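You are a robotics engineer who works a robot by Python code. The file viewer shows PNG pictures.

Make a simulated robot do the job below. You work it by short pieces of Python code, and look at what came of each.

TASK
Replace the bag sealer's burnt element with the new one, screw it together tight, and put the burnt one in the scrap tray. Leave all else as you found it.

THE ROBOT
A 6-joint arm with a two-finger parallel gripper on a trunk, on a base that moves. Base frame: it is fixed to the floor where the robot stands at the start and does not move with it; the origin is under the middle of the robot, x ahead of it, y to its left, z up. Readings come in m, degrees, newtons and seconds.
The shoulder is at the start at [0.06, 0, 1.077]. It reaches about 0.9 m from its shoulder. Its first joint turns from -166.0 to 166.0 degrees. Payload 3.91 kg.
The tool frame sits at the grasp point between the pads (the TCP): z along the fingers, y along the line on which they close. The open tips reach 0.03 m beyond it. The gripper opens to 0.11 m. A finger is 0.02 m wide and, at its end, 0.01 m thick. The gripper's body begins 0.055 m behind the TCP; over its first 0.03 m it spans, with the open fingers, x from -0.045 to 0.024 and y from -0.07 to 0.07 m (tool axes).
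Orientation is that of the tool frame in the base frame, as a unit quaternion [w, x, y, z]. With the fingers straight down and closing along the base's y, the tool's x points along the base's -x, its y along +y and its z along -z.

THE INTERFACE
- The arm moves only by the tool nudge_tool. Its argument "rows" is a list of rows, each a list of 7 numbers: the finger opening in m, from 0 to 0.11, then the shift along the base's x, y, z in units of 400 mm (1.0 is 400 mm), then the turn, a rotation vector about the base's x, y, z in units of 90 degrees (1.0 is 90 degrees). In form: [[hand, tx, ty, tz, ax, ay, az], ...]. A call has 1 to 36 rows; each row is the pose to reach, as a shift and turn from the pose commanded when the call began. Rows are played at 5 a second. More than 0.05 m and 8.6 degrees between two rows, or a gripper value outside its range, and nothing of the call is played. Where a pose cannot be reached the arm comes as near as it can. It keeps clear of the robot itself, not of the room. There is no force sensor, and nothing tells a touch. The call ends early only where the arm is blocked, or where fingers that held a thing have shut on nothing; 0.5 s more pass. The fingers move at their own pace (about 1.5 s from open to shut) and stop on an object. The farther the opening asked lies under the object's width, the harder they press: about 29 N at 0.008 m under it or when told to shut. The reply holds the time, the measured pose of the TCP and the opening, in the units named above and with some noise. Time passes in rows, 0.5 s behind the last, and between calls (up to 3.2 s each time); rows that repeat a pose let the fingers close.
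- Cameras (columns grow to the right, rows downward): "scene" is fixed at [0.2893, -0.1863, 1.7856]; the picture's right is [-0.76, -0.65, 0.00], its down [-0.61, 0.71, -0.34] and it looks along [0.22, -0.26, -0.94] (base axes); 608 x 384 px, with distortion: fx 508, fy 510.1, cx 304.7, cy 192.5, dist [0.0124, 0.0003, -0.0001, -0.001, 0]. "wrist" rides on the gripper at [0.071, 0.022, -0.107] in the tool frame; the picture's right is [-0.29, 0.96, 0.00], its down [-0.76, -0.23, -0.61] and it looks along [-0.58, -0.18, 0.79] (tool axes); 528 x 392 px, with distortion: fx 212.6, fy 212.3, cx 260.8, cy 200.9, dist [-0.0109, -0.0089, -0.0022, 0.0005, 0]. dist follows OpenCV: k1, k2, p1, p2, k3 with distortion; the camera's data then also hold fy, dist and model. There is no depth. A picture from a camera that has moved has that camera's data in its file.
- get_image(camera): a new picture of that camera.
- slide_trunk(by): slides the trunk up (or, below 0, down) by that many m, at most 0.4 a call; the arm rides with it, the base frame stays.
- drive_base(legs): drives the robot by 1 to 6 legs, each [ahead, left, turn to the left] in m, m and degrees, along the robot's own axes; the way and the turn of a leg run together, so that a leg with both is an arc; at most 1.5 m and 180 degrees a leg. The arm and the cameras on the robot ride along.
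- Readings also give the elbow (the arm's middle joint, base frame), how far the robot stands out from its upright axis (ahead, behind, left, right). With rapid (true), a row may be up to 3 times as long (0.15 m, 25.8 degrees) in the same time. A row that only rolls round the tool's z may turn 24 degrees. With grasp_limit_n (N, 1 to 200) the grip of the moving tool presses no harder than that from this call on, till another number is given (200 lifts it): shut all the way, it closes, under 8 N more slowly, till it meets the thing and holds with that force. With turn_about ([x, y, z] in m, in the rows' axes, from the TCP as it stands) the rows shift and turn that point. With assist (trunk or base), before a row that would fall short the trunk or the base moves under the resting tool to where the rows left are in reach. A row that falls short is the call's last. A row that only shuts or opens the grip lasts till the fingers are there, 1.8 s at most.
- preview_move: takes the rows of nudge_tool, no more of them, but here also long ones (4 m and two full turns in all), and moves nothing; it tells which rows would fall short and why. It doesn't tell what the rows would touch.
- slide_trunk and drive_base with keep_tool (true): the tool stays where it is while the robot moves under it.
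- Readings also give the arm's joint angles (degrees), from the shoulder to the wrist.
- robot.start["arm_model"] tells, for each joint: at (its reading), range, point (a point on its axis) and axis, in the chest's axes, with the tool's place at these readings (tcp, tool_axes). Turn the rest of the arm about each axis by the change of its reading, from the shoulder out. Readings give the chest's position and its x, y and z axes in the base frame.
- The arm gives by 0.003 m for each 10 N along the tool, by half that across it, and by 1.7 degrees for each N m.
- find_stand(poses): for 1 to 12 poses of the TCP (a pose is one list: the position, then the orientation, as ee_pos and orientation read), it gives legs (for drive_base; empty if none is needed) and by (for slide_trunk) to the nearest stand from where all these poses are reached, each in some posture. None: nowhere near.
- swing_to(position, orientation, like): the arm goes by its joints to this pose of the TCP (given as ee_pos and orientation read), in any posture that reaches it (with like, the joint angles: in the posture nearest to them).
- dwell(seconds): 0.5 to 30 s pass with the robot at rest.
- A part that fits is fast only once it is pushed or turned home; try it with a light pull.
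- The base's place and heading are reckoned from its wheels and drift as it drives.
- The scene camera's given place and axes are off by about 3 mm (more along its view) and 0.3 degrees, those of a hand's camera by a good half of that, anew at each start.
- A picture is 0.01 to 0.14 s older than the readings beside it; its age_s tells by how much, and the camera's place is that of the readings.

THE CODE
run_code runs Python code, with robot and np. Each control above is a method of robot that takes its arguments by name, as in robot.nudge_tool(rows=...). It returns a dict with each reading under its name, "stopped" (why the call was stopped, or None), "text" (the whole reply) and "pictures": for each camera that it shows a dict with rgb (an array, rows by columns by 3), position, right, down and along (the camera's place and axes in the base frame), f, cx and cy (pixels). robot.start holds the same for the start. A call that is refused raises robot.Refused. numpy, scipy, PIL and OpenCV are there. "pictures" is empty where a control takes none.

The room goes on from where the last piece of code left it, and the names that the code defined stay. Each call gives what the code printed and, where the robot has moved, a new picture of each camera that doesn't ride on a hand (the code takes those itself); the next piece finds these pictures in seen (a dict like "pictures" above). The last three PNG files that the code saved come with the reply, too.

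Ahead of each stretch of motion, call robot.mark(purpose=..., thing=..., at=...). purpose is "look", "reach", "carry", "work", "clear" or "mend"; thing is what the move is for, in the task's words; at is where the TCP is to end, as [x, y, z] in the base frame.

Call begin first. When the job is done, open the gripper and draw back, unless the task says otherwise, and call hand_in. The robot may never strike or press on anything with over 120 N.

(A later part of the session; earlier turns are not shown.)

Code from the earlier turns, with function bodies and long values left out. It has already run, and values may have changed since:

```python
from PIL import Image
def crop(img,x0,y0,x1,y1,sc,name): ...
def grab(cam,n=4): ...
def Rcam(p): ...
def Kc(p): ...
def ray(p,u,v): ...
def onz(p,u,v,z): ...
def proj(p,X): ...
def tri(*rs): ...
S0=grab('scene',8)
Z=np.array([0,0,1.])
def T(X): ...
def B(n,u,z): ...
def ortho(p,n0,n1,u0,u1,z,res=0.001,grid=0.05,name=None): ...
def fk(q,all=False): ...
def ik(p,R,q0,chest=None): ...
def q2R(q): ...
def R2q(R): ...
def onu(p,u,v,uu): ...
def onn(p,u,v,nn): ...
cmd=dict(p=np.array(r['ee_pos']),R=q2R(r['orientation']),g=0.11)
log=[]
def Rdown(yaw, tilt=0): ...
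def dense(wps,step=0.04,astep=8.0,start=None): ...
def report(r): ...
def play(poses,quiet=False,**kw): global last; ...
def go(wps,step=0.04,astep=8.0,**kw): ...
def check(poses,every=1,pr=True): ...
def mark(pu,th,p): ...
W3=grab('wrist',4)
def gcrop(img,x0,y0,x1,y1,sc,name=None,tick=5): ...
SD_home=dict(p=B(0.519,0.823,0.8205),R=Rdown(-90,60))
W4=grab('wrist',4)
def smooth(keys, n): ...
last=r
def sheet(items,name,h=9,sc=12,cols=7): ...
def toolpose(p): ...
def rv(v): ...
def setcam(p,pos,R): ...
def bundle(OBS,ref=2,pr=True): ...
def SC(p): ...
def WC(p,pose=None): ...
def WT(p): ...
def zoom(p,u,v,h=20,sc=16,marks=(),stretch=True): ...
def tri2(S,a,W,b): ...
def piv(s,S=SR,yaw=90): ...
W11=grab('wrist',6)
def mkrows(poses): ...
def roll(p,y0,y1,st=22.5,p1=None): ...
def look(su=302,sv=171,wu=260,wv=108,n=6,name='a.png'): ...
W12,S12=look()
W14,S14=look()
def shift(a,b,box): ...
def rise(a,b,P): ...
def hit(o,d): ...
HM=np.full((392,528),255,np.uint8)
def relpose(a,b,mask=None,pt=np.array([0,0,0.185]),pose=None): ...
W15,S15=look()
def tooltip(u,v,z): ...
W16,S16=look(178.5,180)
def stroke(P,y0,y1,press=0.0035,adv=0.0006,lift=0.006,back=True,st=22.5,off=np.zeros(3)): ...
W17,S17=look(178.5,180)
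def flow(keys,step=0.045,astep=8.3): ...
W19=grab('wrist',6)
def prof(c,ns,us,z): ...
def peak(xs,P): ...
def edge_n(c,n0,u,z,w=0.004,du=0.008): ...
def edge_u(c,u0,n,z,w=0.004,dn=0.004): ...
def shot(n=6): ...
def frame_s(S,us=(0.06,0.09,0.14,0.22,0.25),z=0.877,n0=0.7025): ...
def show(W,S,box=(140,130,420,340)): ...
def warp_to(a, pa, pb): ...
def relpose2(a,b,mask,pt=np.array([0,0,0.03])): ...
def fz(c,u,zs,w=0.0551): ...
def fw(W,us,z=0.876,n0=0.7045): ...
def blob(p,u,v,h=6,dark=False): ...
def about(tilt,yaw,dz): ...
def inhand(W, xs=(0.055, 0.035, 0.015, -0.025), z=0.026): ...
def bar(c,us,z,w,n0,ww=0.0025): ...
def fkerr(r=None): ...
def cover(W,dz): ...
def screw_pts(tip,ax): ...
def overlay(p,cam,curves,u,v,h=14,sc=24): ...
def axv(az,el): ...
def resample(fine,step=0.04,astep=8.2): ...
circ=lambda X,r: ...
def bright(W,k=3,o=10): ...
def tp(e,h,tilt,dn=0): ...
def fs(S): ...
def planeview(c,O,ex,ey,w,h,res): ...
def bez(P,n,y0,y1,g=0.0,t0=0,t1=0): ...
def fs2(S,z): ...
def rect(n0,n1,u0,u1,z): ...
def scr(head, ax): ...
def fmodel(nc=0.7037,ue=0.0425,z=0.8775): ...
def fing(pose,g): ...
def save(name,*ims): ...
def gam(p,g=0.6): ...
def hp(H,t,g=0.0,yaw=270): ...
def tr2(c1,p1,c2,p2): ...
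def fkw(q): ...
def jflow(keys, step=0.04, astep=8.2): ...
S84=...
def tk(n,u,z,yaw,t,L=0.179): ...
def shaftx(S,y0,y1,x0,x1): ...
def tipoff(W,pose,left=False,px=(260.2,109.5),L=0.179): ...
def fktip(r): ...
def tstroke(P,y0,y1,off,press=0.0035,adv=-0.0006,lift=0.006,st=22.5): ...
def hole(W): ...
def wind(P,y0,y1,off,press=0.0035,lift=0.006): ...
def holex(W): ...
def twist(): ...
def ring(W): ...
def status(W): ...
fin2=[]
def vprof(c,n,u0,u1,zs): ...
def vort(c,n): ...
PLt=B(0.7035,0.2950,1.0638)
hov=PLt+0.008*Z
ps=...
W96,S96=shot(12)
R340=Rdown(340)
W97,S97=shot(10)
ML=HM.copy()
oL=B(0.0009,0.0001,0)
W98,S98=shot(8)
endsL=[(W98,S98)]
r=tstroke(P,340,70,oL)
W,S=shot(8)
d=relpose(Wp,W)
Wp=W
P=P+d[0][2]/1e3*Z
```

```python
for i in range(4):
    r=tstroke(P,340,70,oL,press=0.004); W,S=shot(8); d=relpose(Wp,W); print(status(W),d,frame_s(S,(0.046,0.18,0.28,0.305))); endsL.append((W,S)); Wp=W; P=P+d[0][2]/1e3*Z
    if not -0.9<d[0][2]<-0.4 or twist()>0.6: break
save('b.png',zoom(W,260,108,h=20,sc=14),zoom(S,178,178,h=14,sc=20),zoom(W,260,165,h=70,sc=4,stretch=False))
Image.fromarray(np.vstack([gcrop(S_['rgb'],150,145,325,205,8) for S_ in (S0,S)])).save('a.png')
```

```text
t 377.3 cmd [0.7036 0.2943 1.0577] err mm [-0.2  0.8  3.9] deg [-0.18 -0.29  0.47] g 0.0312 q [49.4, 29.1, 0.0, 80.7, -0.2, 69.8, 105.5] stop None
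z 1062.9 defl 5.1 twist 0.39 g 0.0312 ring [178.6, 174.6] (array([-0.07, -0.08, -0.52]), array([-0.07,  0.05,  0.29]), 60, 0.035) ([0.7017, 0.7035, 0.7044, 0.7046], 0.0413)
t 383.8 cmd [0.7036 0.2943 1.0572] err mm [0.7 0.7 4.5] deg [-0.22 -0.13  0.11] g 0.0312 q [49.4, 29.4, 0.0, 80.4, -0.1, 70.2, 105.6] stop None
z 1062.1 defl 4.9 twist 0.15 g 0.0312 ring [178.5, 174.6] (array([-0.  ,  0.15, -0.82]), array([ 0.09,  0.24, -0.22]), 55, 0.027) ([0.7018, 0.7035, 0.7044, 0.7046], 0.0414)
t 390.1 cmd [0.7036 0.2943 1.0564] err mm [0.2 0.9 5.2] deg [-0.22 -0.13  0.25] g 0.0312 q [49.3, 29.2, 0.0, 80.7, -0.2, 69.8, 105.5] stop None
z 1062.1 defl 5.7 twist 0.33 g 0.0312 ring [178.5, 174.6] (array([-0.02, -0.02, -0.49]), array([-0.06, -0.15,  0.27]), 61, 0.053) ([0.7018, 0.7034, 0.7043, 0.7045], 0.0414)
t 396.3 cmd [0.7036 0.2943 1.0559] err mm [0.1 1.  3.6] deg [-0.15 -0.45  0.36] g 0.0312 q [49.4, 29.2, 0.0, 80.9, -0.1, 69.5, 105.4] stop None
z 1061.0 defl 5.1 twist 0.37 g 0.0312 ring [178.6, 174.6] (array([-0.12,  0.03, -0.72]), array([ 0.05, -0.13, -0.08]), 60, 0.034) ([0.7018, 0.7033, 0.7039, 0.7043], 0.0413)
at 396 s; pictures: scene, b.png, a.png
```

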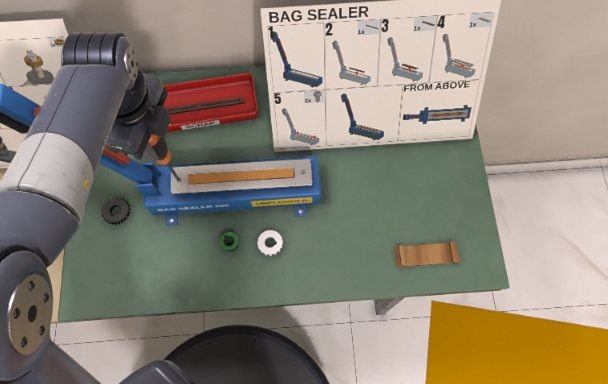

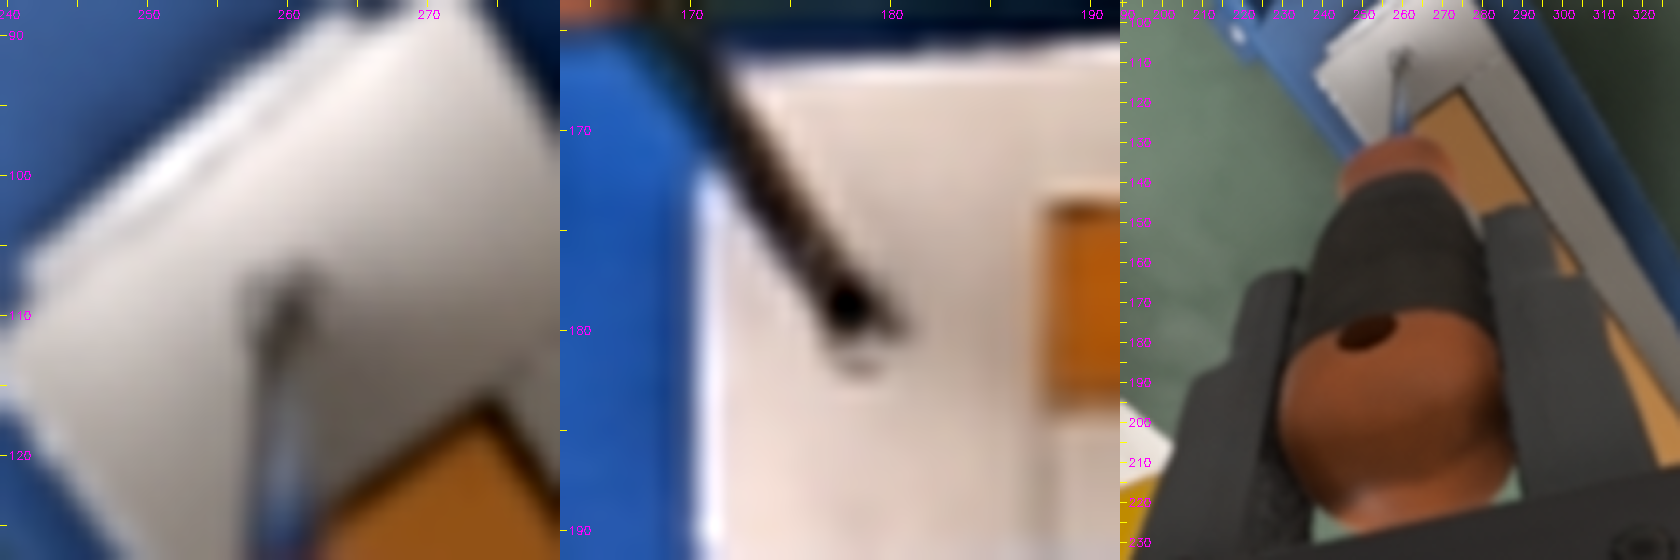

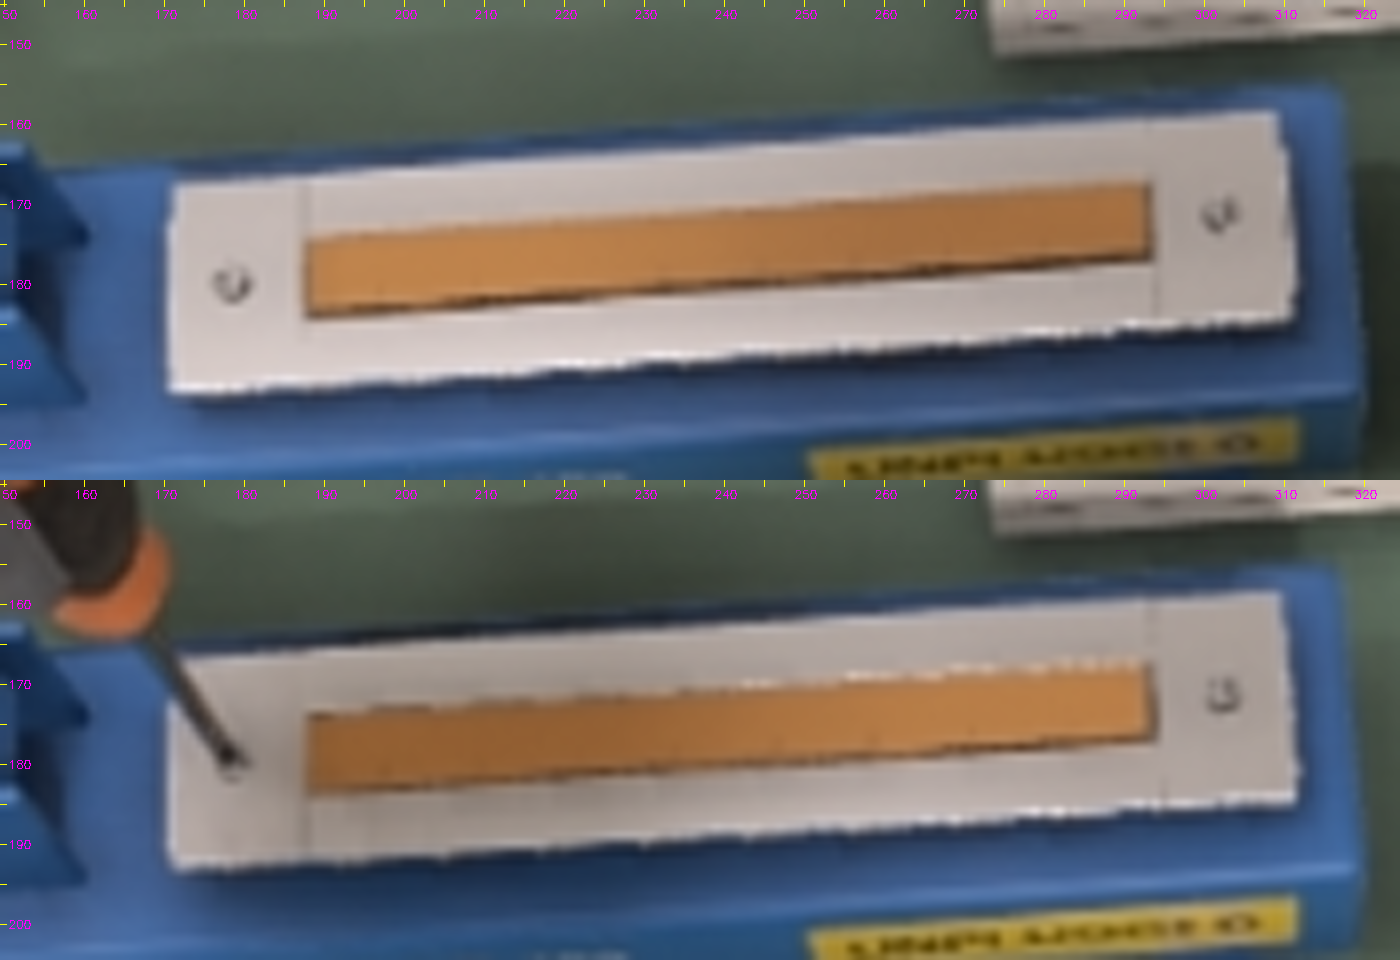

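```python
Q=P-0.0055*Z; y=250; finL=[]; r0=ring(Wp)
r=play(wind(P,340,70,oL,0.0055)+roll(Q,340,250,18))
while True:
    W,S=shot(4); finL.append((y,W,S)); print(y,status(W),frame_s(S,(0.046,0.18,0.28,0.305))[0])
    if twist()>1.2 or np.abs(np.subtract(ring(W),r0)).max()>1.0 or y<=70: break
    r=play(roll(Q,y,y-45,15),quiet=True); y-=45
if y==70: d=relpose(Wp,W); print(d)
save('b.png',zoom(W,260,108,h=20,sc=14),zoom(S,178,178,h=14,sc=20),zoom(W,260,165,h=70,sc=4,stretch=False))
```

```text
t 401.2 cmd [0.7036 0.2943 1.0543] err mm [-0.5  0.2  5.6] deg [-0.03 -0.25  0.  ] g 0.0312 q [49.4, 29.4, 0.0, 80.7, 0.0, 69.7, -74.3] stop None
250 z 1060.5 defl 6.2 twist 0.02 g 0.0312 ring [178.5, 174.6] [0.7018, 0.7033, 0.7039, 0.7043]
205 z 1061.0 defl 6.7 twist 0.19 g 0.0312 ring [178.5, 174.6] [0.7018, 0.7032, 0.7038, 0.7044]
160 z 1061.0 defl 6.7 twist 0.6 g 0.0312 ring [178.5, 174.6] [0.7019, 0.7033, 0.7038, 0.7042]
115 z 1060.7 defl 6.5 twist 1.01 g 0.0312 ring [178.5, 174.6] [0.7019, 0.7032, 0.7038, 0.7042]
70 z 1060.2 defl 5.9 twist 2.03 g 0.0312 ring [178.7, 174.6] [0.7019, 0.7032, 0.7038, 0.7042]
(array([-0.15,  0.07, -0.14]), array([-0.07,  0.04,  1.72]), 60, 0.12)
at 405 s; pictures: scene, b.png
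```

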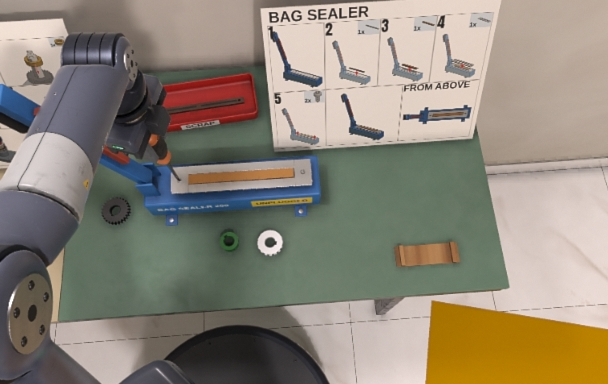

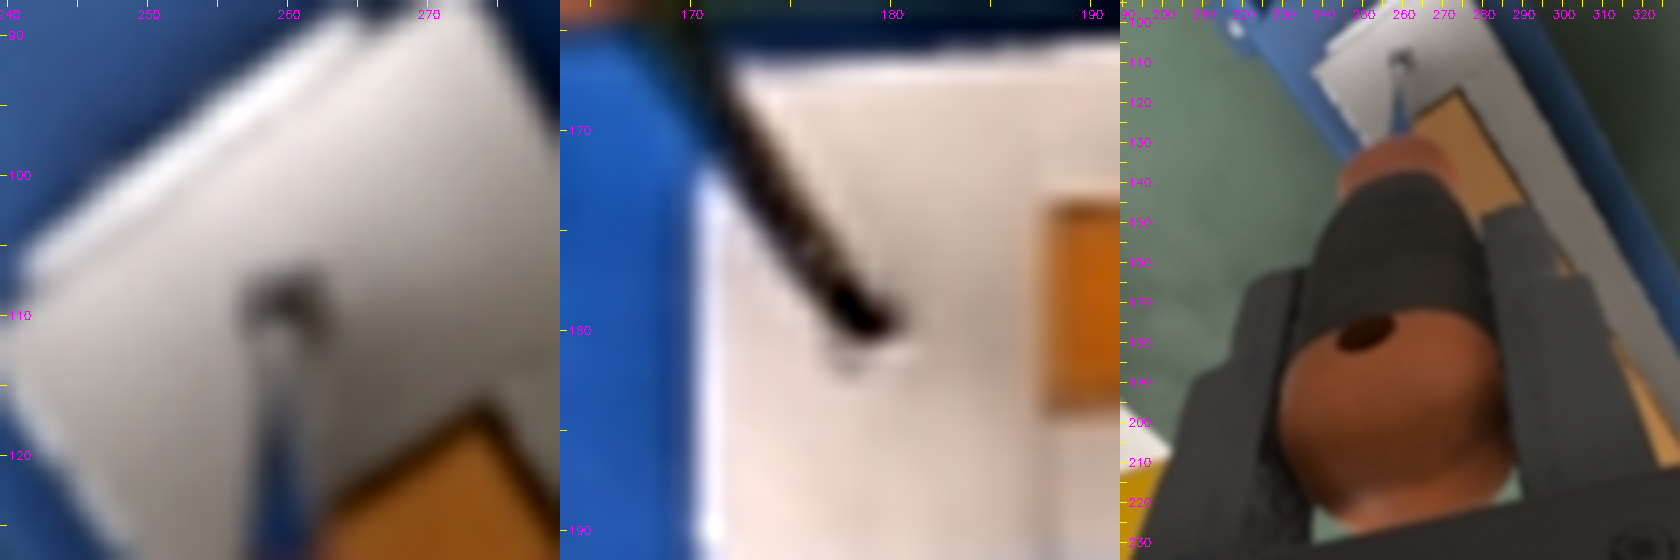

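```python
W99,S99=W,S
P=B(0.7036,0.2943,1.0592); PRt=B(0.7029,0.0585,1.0594); hov=PRt+B(0.0008,0.0003,0.004)
ps=[(P-0.002*Z,Rdown(73),0.0),(P+0.004*Z,Rdown(73),0.0),(P+0.012*Z,Rdown(74),0.0)]+flow([(*T(P+0.012*Z),74,0,0.0),(0.7035,0.25,1.08,86,0,0.0),(0.7035,0.10,1.08,125,0,0.0),(*T(hov+0.007*Z),134,0,0.0)],step=0.04)+[(hov,Rdown(135),0.0)]
mark('carry','screwdriver',hov); r=play(ps); print(fkerr(),fktip(r))
W100,S100=shot(10)
print(tipoff(W100,W100['cmd'],L=0.1793),shaftx(S100,162,167,298,308),relpose(fin2[3][1],W100))
save('a.png',zoom(W100,260,108,h=20,sc=14),zoom(S100,302,169,h=14,sc=20),zoom(fin2[3][1],260,108,h=20,sc=14))
```

```text
t 407.8 cmd [0.7037 0.0588 1.0634] err mm [ 0.3 -0.6  0.1] deg [ 0.12 -0.23  0.29] g 0.0312 q [75.9, 39.9, 0.0, 63.5, 0.3, 76.5, 14.0] stop None
(array([-0. , -0.1,  0.4]), array([ 0.18, -0.25,  0.17]), [-0.517, 0.073]) (array([ 703.7,   58.7, 1063.8]), array([704.5,  59.3]), 1063.5)
('w', array([0.0551, 0.0552, 0.055 , 0.0548]), 'tip-centre n', array([0.7, 0.6, 0.3, 0.2]), 'tip-end u', array([16.2, 16.5, 16.5, 19.9])) 302.63 (array([ 0.9 , -0.53,  2.9 ]), array([ 0.04,  0.06, -0.63]), 127, 0.148)
at 408 s; pictures: scene, a.png
```

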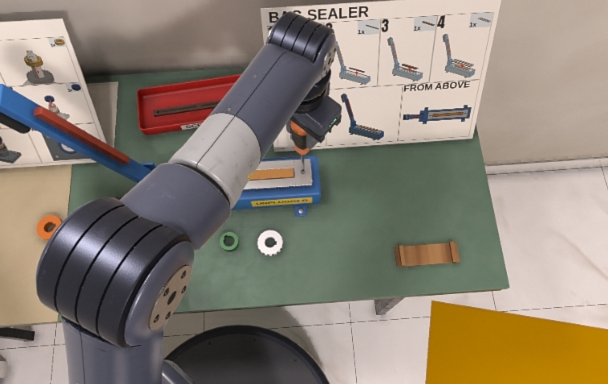

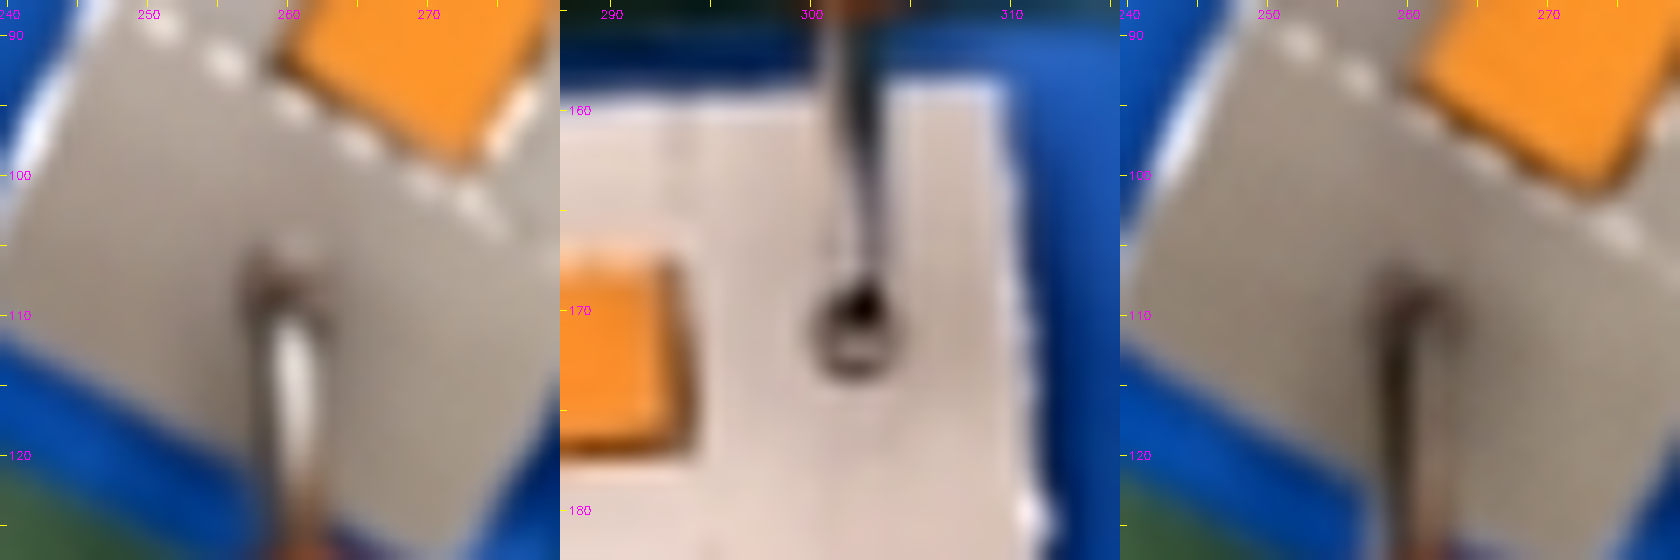

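```python
Q=PRt-0.006*Z; y=112.5; fin3=[]
mark('work','right screw',PRt)
r=play([(PRt+B(0.0004,0.0005,0),Rdown(135),0.0),(PRt-0.003*Z,Rdown(135),0.0),(Q,Rdown(135),0.0)]+roll(Q,135,y,11.25))
while True:
    W,S=shot(4); fin3.append((y,W,S)); ref=[w for y_,w,s in fin2 if y_==y]
    print(y,status(W),frame_s(S,(0.046,0.07,0.11,0.13))[0],relpose(ref[0],W)[:2] if ref else '')
    if twist()>1.6 or np.abs(np.subtract(ring(W),r0)).max()>1.0 or y<=0: break
    r=play(roll(Q,y,y-22.5,11.25),quiet=True); y-=22.5
save('b.png',zoom(W,260,108,h=20,sc=14),zoom(S,302,169,h=14,sc=20),zoom(W,260,165,h=70,sc=4,stretch=False))
```

```text
t 409.2 cmd [0.7029 0.0585 1.0534] err mm [-1.1  0.3  5.6] deg [ 0.09 -0.13  1.86] g 0.0332 q [75.8, 40.2, 0.0, 63.8, 0.1, 76.0, 34.9] stop None
112.5 z 1059.3 defl 5.9 twist 1.89 g 0.0332 ring [179.7, 175.5] [0.7019, 0.7021, 0.7026, 0.7026]
at 409 s; pictures: scene, b.png
```

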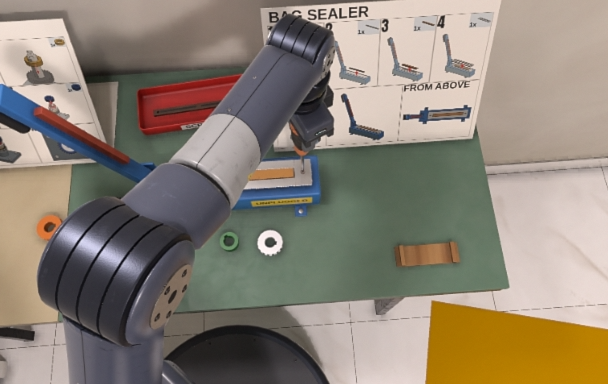

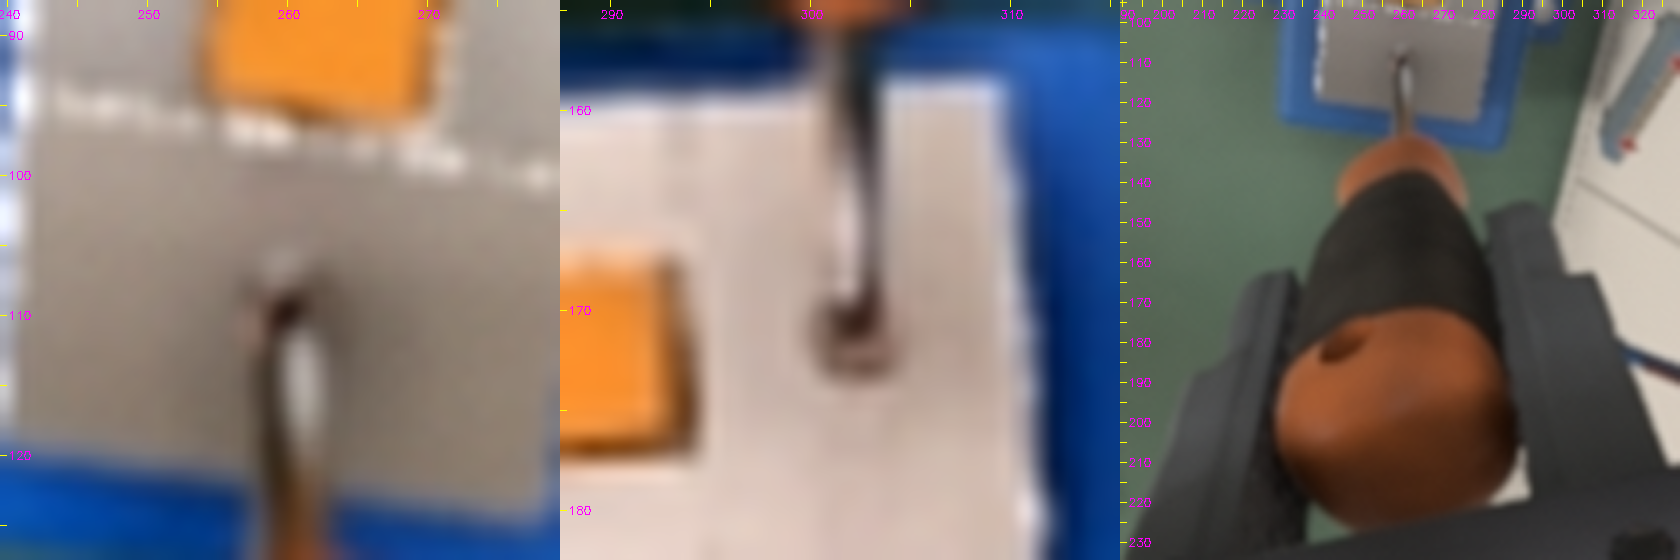

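```python
def posefrom(Wa,pa,Wb,mask=None):
    d_=relpose(Wa,Wb,mask,pose=pa); c0=pa[0]+pa[1]@[0,0,0.185]; Rr=rv(np.radians(B(*d_[1]))); print('rel',d_); return (c0+B(*d_[0])/1e3+Rr@(pa[0]-c0),Rr@pa[1])
p16=(B(0.7026,0.2956,1.0696),Rdown(70)); p99=posefrom(W16,p16,W99); p98=posefrom(W16,p16,W98)
ims=[]
for W,p in ((W16,p16),(W98,p98),(W99,p99)):
    c=WC(W,p); print(bar(c,(0.308,0.304,0.30,0.295,0.29),0.8775,0.0548,0.7035,0.004),[edge_n(c,0.731,u,0.8775,w=.004) for u in (0.27,0.23,0.19)],[edge_u(c,0.3105,n,0.8775,dn=.0015,w=.003) for n in (0.6795,0.7275)])
    ims.append(ortho(gam(c,.8),0.655,0.75,0.24,0.335,0.8775,res=0.0002,grid=0.01))
save('a.png',*ims)
print([ring(w) for w in (W11,W12,W14,W15,W16,W17,W19)])
# the same from the side on which the camera stood at yaw 250, 205 and 160
for y_,W_,S_ in finL[:3]:
    c=WC(W_,(B(0.7036,0.2943,1.0595),Rdown(y_))); print(y_,bar(c,(0.30,0.27,0.24,0.21,0.17,0.13,0.09,0.055),0.8775,0.0548,0.7035,0.005))
save('b.png',gcrop(finL[2][1]['rgb'],0,20,340,240,4,tick=10))
```

```text
rel (array([  1.28,  -0.23, -10.15]), array([-0.17, -0.09,  1.85]), 60, 0.153)
rel (array([ 1.17, -0.69, -6.88]), array([-0.04, -0.2 ,  0.04]), 58, 0.087)
[(0.0543, 0.7045), (0.0545, 0.7045), (0.0546, 0.7045), (0.0547, 0.7045), (0.0548, 0.7045)] [0.732, 0.7319, 0.7319] [0.3103, 0.3104]
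[(0.0552, 0.7048), (0.0552, 0.7048), (0.0552, 0.7048), (0.0553, 0.7048), (0.0555, 0.7048)] [0.7327, 0.7323, 0.7321] [0.3089, 0.3087]
[(0.0545, 0.7054), (0.0546, 0.7053), (0.0545, 0.7054), (0.0547, 0.7052), (0.0547, 0.7052)] [0.7327, 0.7323, 0.7319] [0.3097, 0.3094]
[[185.6, 179.7], [185.6, 179.5], [185.5, 179.6], [185.5, 179.5], [185.5, 179.5], [185.6, 179.5], [185.4, 179.5]]
250 [(0.0541, 0.7042), (0.0545, 0.704), (0.0545, 0.7038), (0.0547, 0.7036), (0.0588, 0.701), (0.0533, 0.7047), (0.0565, 0.7026), (0.0519, 0.7067)]
205 [(0.0504, 0.7025), (0.0547, 0.7041), (0.0548, 0.7036), (0.055, 0.7032), (0.0548, 0.7026), (0.0546, 0.7022), (0.0545, 0.7017), (0.0545, 0.7015)]
160 [(0.0546, 0.7048), (0.0549, 0.7042), (0.0549, 0.7036), (0.0547, 0.7029), (0.055, 0.7023), (0.0553, 0.7016), (0.0549, 0.7009), (0.0543, 0.7006)]
at 409 s; pictures: a.png, b.png
```

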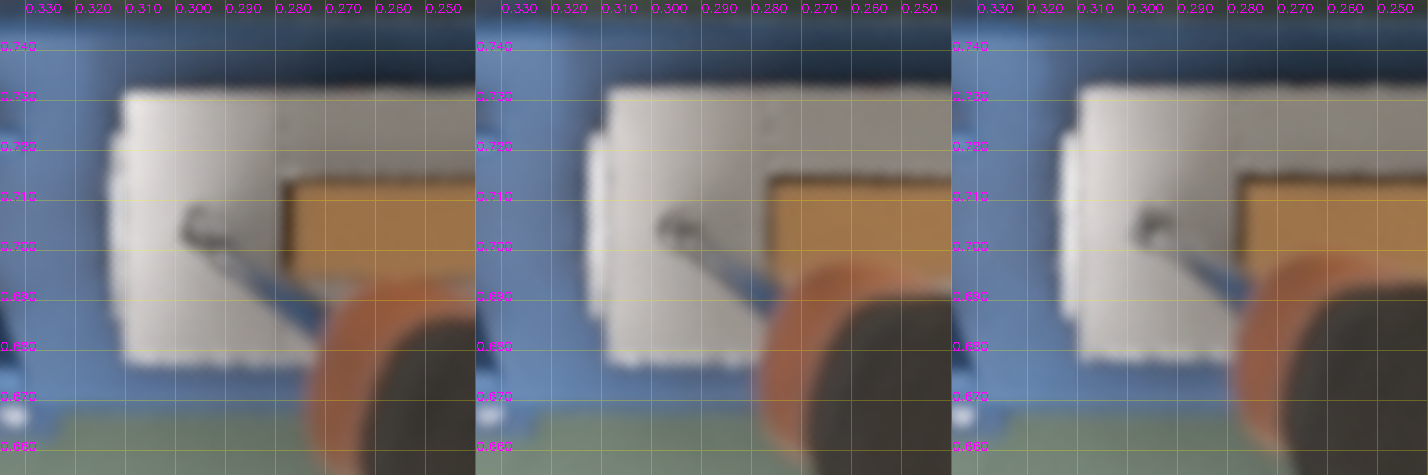

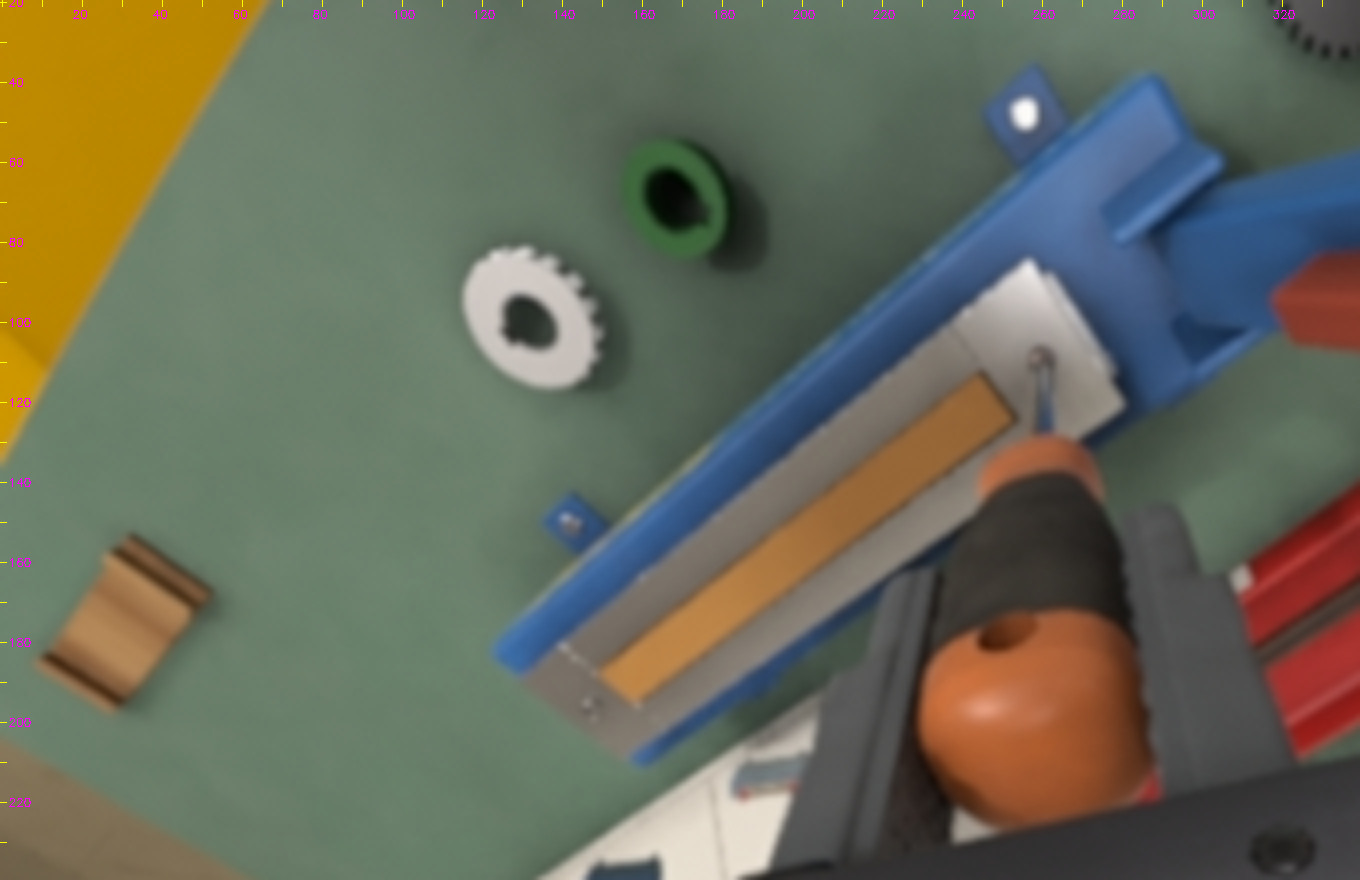

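```python
ks=[k for k in range(0,8) if 'W%d'%k in globals() and isinstance(globals()['W%d'%k],dict)]
for k in ks:
    t,R=toolpose(globals()['W%d'%k]); print(k,np.round(T(t),4),np.round(T(R[:,2]),2))
ims=[globals()['W%d'%k]['rgb'] for k in ks][-6:]
while len(ims)<6: ims.append(ims[-1]*0)
Image.fromarray(np.vstack([np.hstack(ims[:3]),np.hstack(ims[3:])])).save('a.png')
for px in ((253,183.6),(257,176.6),(245.3,181.2)):
    o_,d_=ray(WT(W),*px); print(np.round((o_+d_*(-0.012-o_[2])/d_[2])*1e3,1))
print(SD_home); print({k:v for k,v in last.items() if k not in ('pictures','text')})
print({k:v for k,v in log[2][1].items() if k not in ('pictures','text')})
```

```text
0 [ 0.3879 -0.1741  1.0203] [ 0.  0. -1.]
1 [0.5107 0.2819 1.0217] [-0. -0. -1.]
2 [0.5195 0.799  0.9915] [-0.   -0.17 -0.98]
3 [0.5205 0.8259 0.8746] [-0.   -0.82 -0.57]
4 [0.5191 0.8247 0.8242] [-0.   -0.87 -0.49]
5 [0.5205 0.7896 0.9207] [-0.   -0.77 -0.64]
6 [0.5988 0.2506 1.131 ] [ 0.   -0.5  -0.87]
7 [0.6812 0.0813 1.1297] [ 0.   -0.5  -0.87]
[ 12.6   0.6 -12. ]
[ 16.1   3.9 -12. ]
[ 15.2  -2.9 -12. ]
{'p': array([0.95  , 0.2101, 0.8205]), 'R': array([[-0.3553, -0.7035, -0.6155],
       [-0.3518,  0.7107, -0.6093],
       [ 0.866 ,  0.    , -0.5   ]])}
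{'stopped': None, 'time': 409.2, 'ee_pos': [0.5355, -0.4574, 1.059], 'orientation': [0.001, 0.824, 0.567, 0.001], 'gripper_width': 0.0332, 'joint angles': [75.8, 40.2, 0.0, 63.8, 0.1, 76.0, 34.9], 'elbow': [0.46, -0.1512, 1.3736], "joints allow a turn about the tool's z of": [130.0, -210.0], 'trunk travel left (down, up)': [-0.517, 0.073], 'robot x, y, heading': [0.348, 0.058, -0.2], 'stands out': [0.296, 0.296, 0.296, 0.563], 'chest position': [0.3478, 0.057, 1.0779], 'chest axes': [[1.0, -0.0025, 0.0002], [0.0025, 1.0, 0.0002], [-0.0002, -0.0002, 1.0]]}
{'stopped': None, 'time': 9.7, 'ee_pos': [0.953, 0.2112, 0.8231], 'orientation': [-0.466, -0.327, 0.8, -0.191], 'gripper_width': 0.0329, 'joint angles': [-9.6, 84.2, 0.0, 41.1, -31.4, 107.4, -29.3], 'elbow': [0.8248, 0.2908, 1.145], "joints allow a turn about the tool's z of": [200.0, -140.0], 'trunk travel left (down, up)': [-0.517, 0.073], 'robot x, y, heading': [0.412, 0.2353, -0.4], 'stands out': [0.734, 0.296, 0.296, 0.296], 'chest position': [0.412, 0.2341, 1.0769], 'chest axes': [[1.0, -0.0017, -0.0009], [0.0017, 1.0, -0.0009], [0.0009, 0.0009, 1.0]]}
at 409 s; pictures: a.png
```

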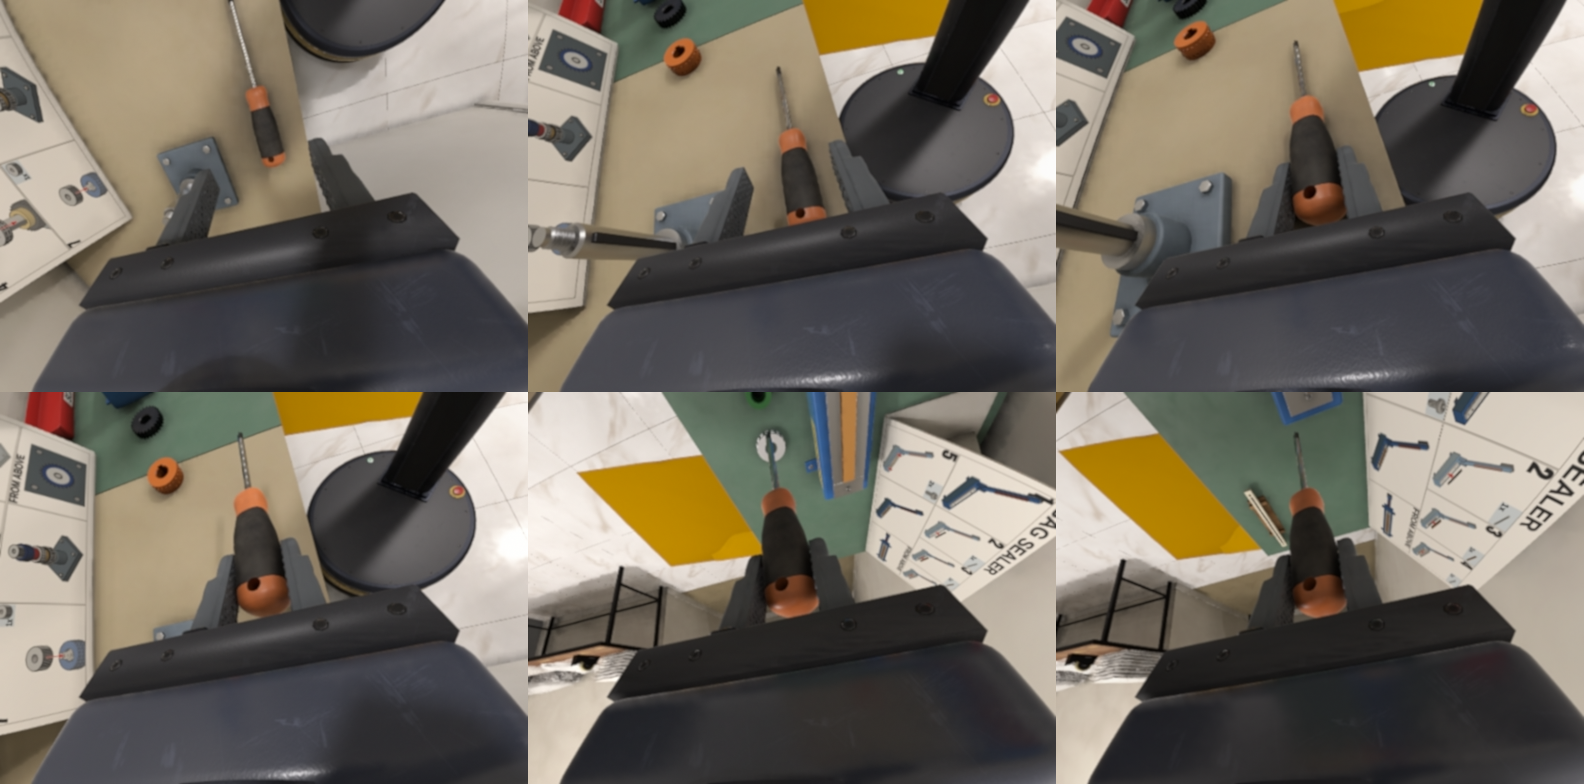

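```python
mark('clear','right screw',PRt+0.03*Z)
r=play([(PRt-0.002*Z,Rdown(115.5),0.0),(PRt+0.006*Z,Rdown(115.5),0.0),(PRt+B(-0.005,0.005,0.03),Rdown(122),0.0)])
mark('carry','screwdriver',B(0.519,0.823,0.824))
r=robot.drive_base(legs=[[0.0634,0.1775,0]]); last=r; print(r['text'])
sh=np.r_[np.array(r['robot x, y, heading'][:2])-[0.348,0.058],0]
print(T(cmd['p']+sh),T(np.array(r['ee_pos'])))
cmd['p']=cmd['p']+sh
W101,S101=shot(12)
Image.fromarray(np.vstack([gcrop(S_['rgb'],150,145,325,205,8) for S_ in (S0,S101)])).save('a.png')
gcrop(W101['rgb'],0,0,528,392,2,'b.png',tick=20)
```

```text
t 410.3 cmd [0.6979 0.0635 1.0894] err mm [-1.4  0.  -0.3] deg [ 0.09 -0.24  0.06] g 0.033 q [75.8, 37.3, 0.0, 63.1, 0.3, 79.6, 27.3] stop None
time: 412.1
ee_pos: [0.5973, -0.2737, 1.0894]
orientation: [0.002, 0.785, 0.619, 0.003]
gripper_width: 0.033
joint angles: [75.8, 37.3, 0.0, 63.0, 0.3, 79.7, 27.4]
elbow: [0.5181, 0.0445, 1.3834]
trunk travel left (down, up): [-0.517, 0.073]
robot x, y, heading: [0.4145, 0.2279, -0.3]
stands out: [0.296, 0.296, 0.296, 0.554]
chest position: [0.4122, 0.2321, 1.076]
chest axes: [[1.0, -0.0047, 0.0], [0.0047, 1.0, 0.0007], [0.0, -0.0007, 1.0]]
[0.6239 0.2303 1.0894] [0.6147 0.2319 1.0894]
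at 412 s; pictures: scene, a.png, b.png
```

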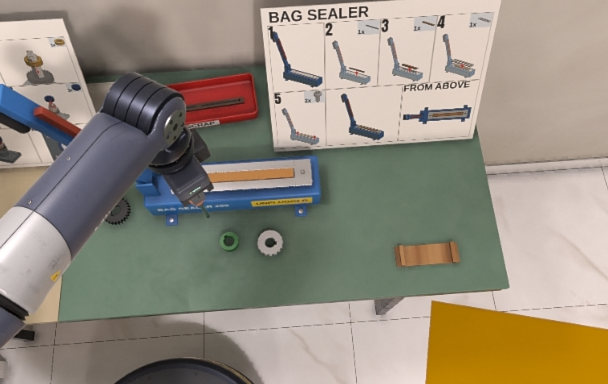

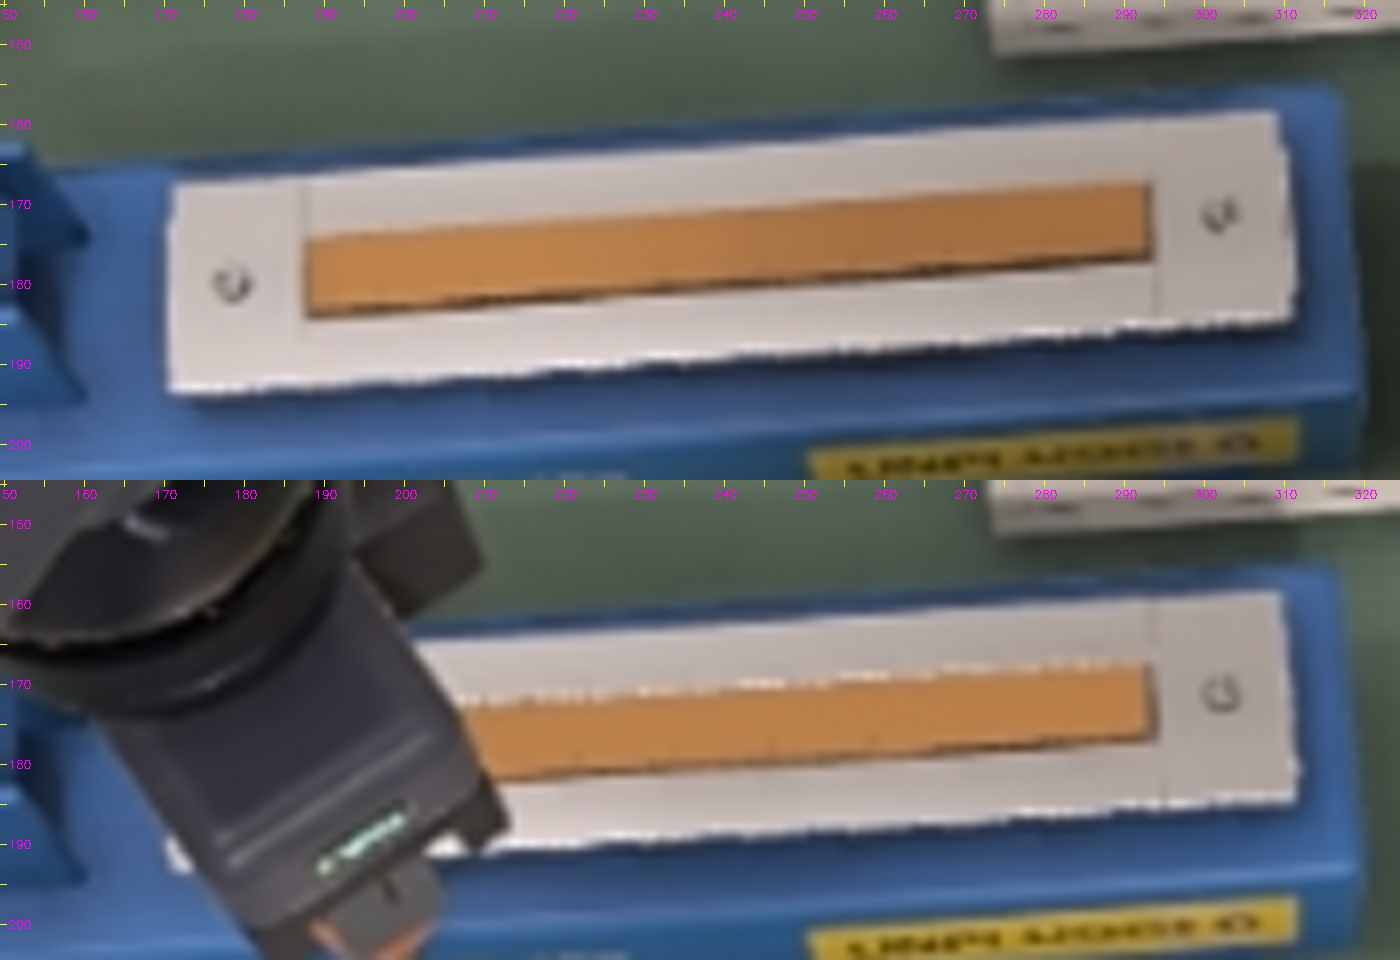

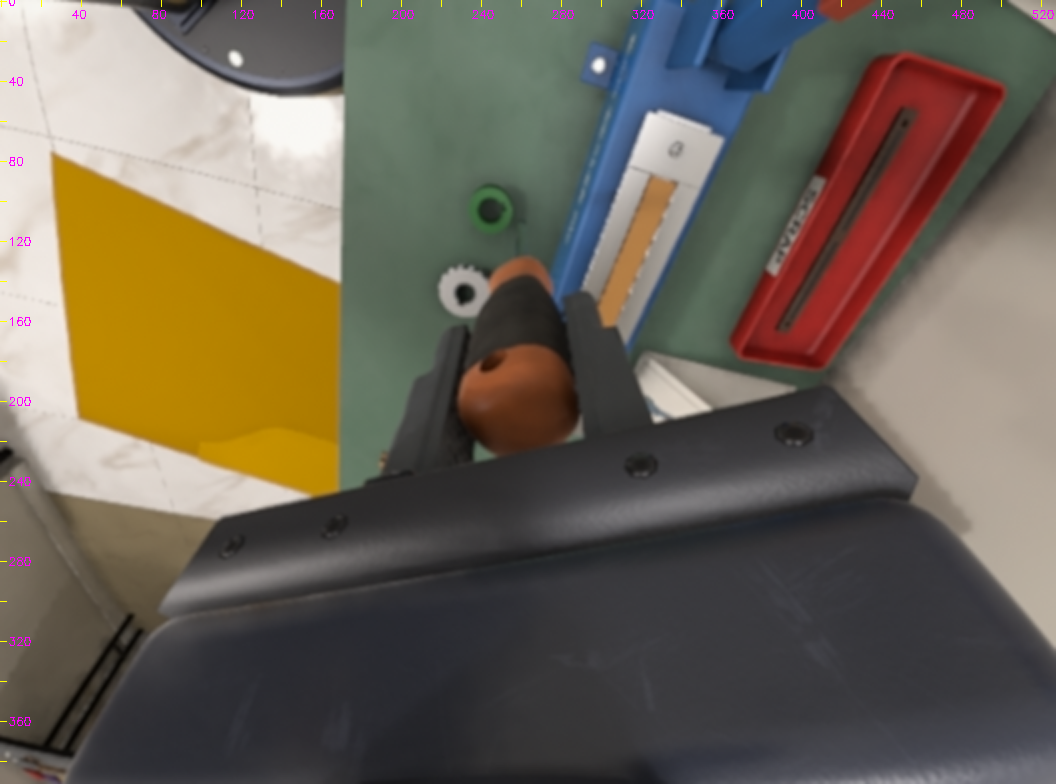

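```python
t,R=toolpose(W101); print(T(t),np.degrees(np.arctan2(*T(R[:,0])[[1,0]])))
cmd['p']=t.copy(); cmd['p'][2]=1.0894; cmd['R']=Rdown(121.9)
RH=Rdown(270,60); TIP=B(0.519,0.643,0.8025); A=TIP-0.179*RH[:,2]; print(T(A))
ps=flow([(*T(cmd['p']),121.9,0,0.0),(0.555,0.30,1.085,152,0,0.0),(0.525,0.50,1.055,215,3,0.0),(0.519,0.68,1.0,262,22,0.0),(*T(A+0.018*Z),270,60,0.0)])
q=check(ps,3); print(len(ps),[np.round(T(p[0]+0.179*p[1][:,2]),3).tolist() for p in ps[::2]+ps[-1:]])
pv=robot.preview_move(rows=mkrows(ps))['text']; print(pv[:200])
```

```text
[0.6152 0.2319 1.0889] 121.6858939964183
[0.519 0.798 0.892]
0 [75. 33.  0. 69. -0. 77. 20.] 0.0 elb [0.318 0.411 1.397] wr [0.595 0.248 1.294]
3 [72. 24.  0. 84. -0. 72. -1.] 0.0 elb [0.276 0.445 1.421] wr [0.553 0.305 1.29 ]
6 [ 63.  19.   0.  92.  -0.  69. -16.] 0.0 elb [0.253 0.471 1.43 ] wr [0.54  0.375 1.281]
9 [ 51.  17.   0.  98.  -1.  67. -28.] 0.0 elb [0.242 0.491 1.433] wr [0.535 0.458 1.268]
12 [ 37.  18.   0.  99.  -3.  67. -37.] 0.0 elb [0.252 0.51  1.431] wr [0.535 0.548 1.251]
15 [ 22.  24.   0.  96.  -9.  69. -42.] 0.0 elb [0.281 0.547 1.42 ] wr [0.536 0.653 1.226]
18 [  4.  40.   0.  84. -20.  78. -37.] 0.0 elb [0.328 0.636 1.374] wr [0.528 0.808 1.163]
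21 [ -6.  62.   0.  63. -30.  99. -31.] 0.0 elb [0.359 0.74  1.272] wr [0.52  0.941 1.054]
22 [ -9.  70.   0.  54. -33. 107. -31.] 0.0 elb [0.365 0.766 1.227] wr [0.519 0.976 1.012]
23 [[0.595, 0.248, 0.91], [0.562, 0.285, 0.907], [0.547, 0.327, 0.903], [0.536, 0.375, 0.897], [0.527, 0.427, 0.889], [0.519, 0.479, 0.88], [0.513, 0.525, 0.869], [0.507, 0.562, 0.857], [0.507, 0.594, 0.844], [0.512, 0.625, 0.826], [0.516, 0.635, 0.818], [0.519, 0.643, 0.82], [0.519, 0.643, 0.82]]
every row is in reach
at 412 s; pictures: scene
```

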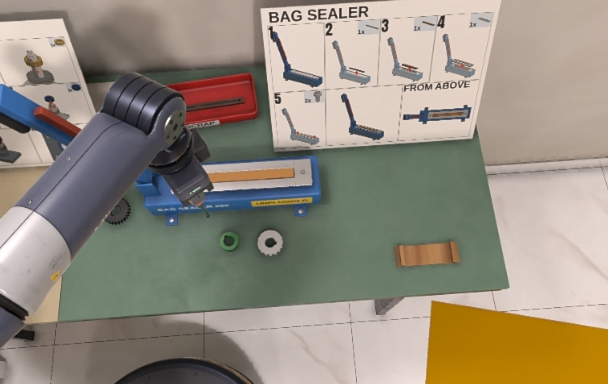

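```python
mark('carry','screwdriver',B(0.519,0.823,0.824)); r=play(ps)
W102,S102=shot(10); print(T(toolpose(W102)[0]))
save('a.png',gcrop(W3['rgb'],60,0,460,260,2,tick=20),gcrop(W102['rgb'],60,0,460,260,2,tick=20))
Image.fromarray(np.vstack([gcrop(S_['rgb'],150,145,325,205,8) for S_ in (S0,S102)])).save('b.png')
save('c.png',gcrop(W4['rgb'],210,95,310,235,5,tick=5),gcrop(W19['rgb'],210,95,310,235,5,tick=5),gcrop(W102['rgb'],210,95,310,235,5,tick=5))
```

```text
t 417.8 cmd [0.519 0.798 0.91 ] err mm [ 1.8 -0.1 -0.4] deg [ 0.07  0.16 -0.44] g 0.033 q [-8.2, 70.4, 0.0, 53.9, -32.4, 107.2, -30.9] stop None
[0.5198 0.7978 0.9095]
at 418 s; pictures: scene, a.png, b.png, c.png
```

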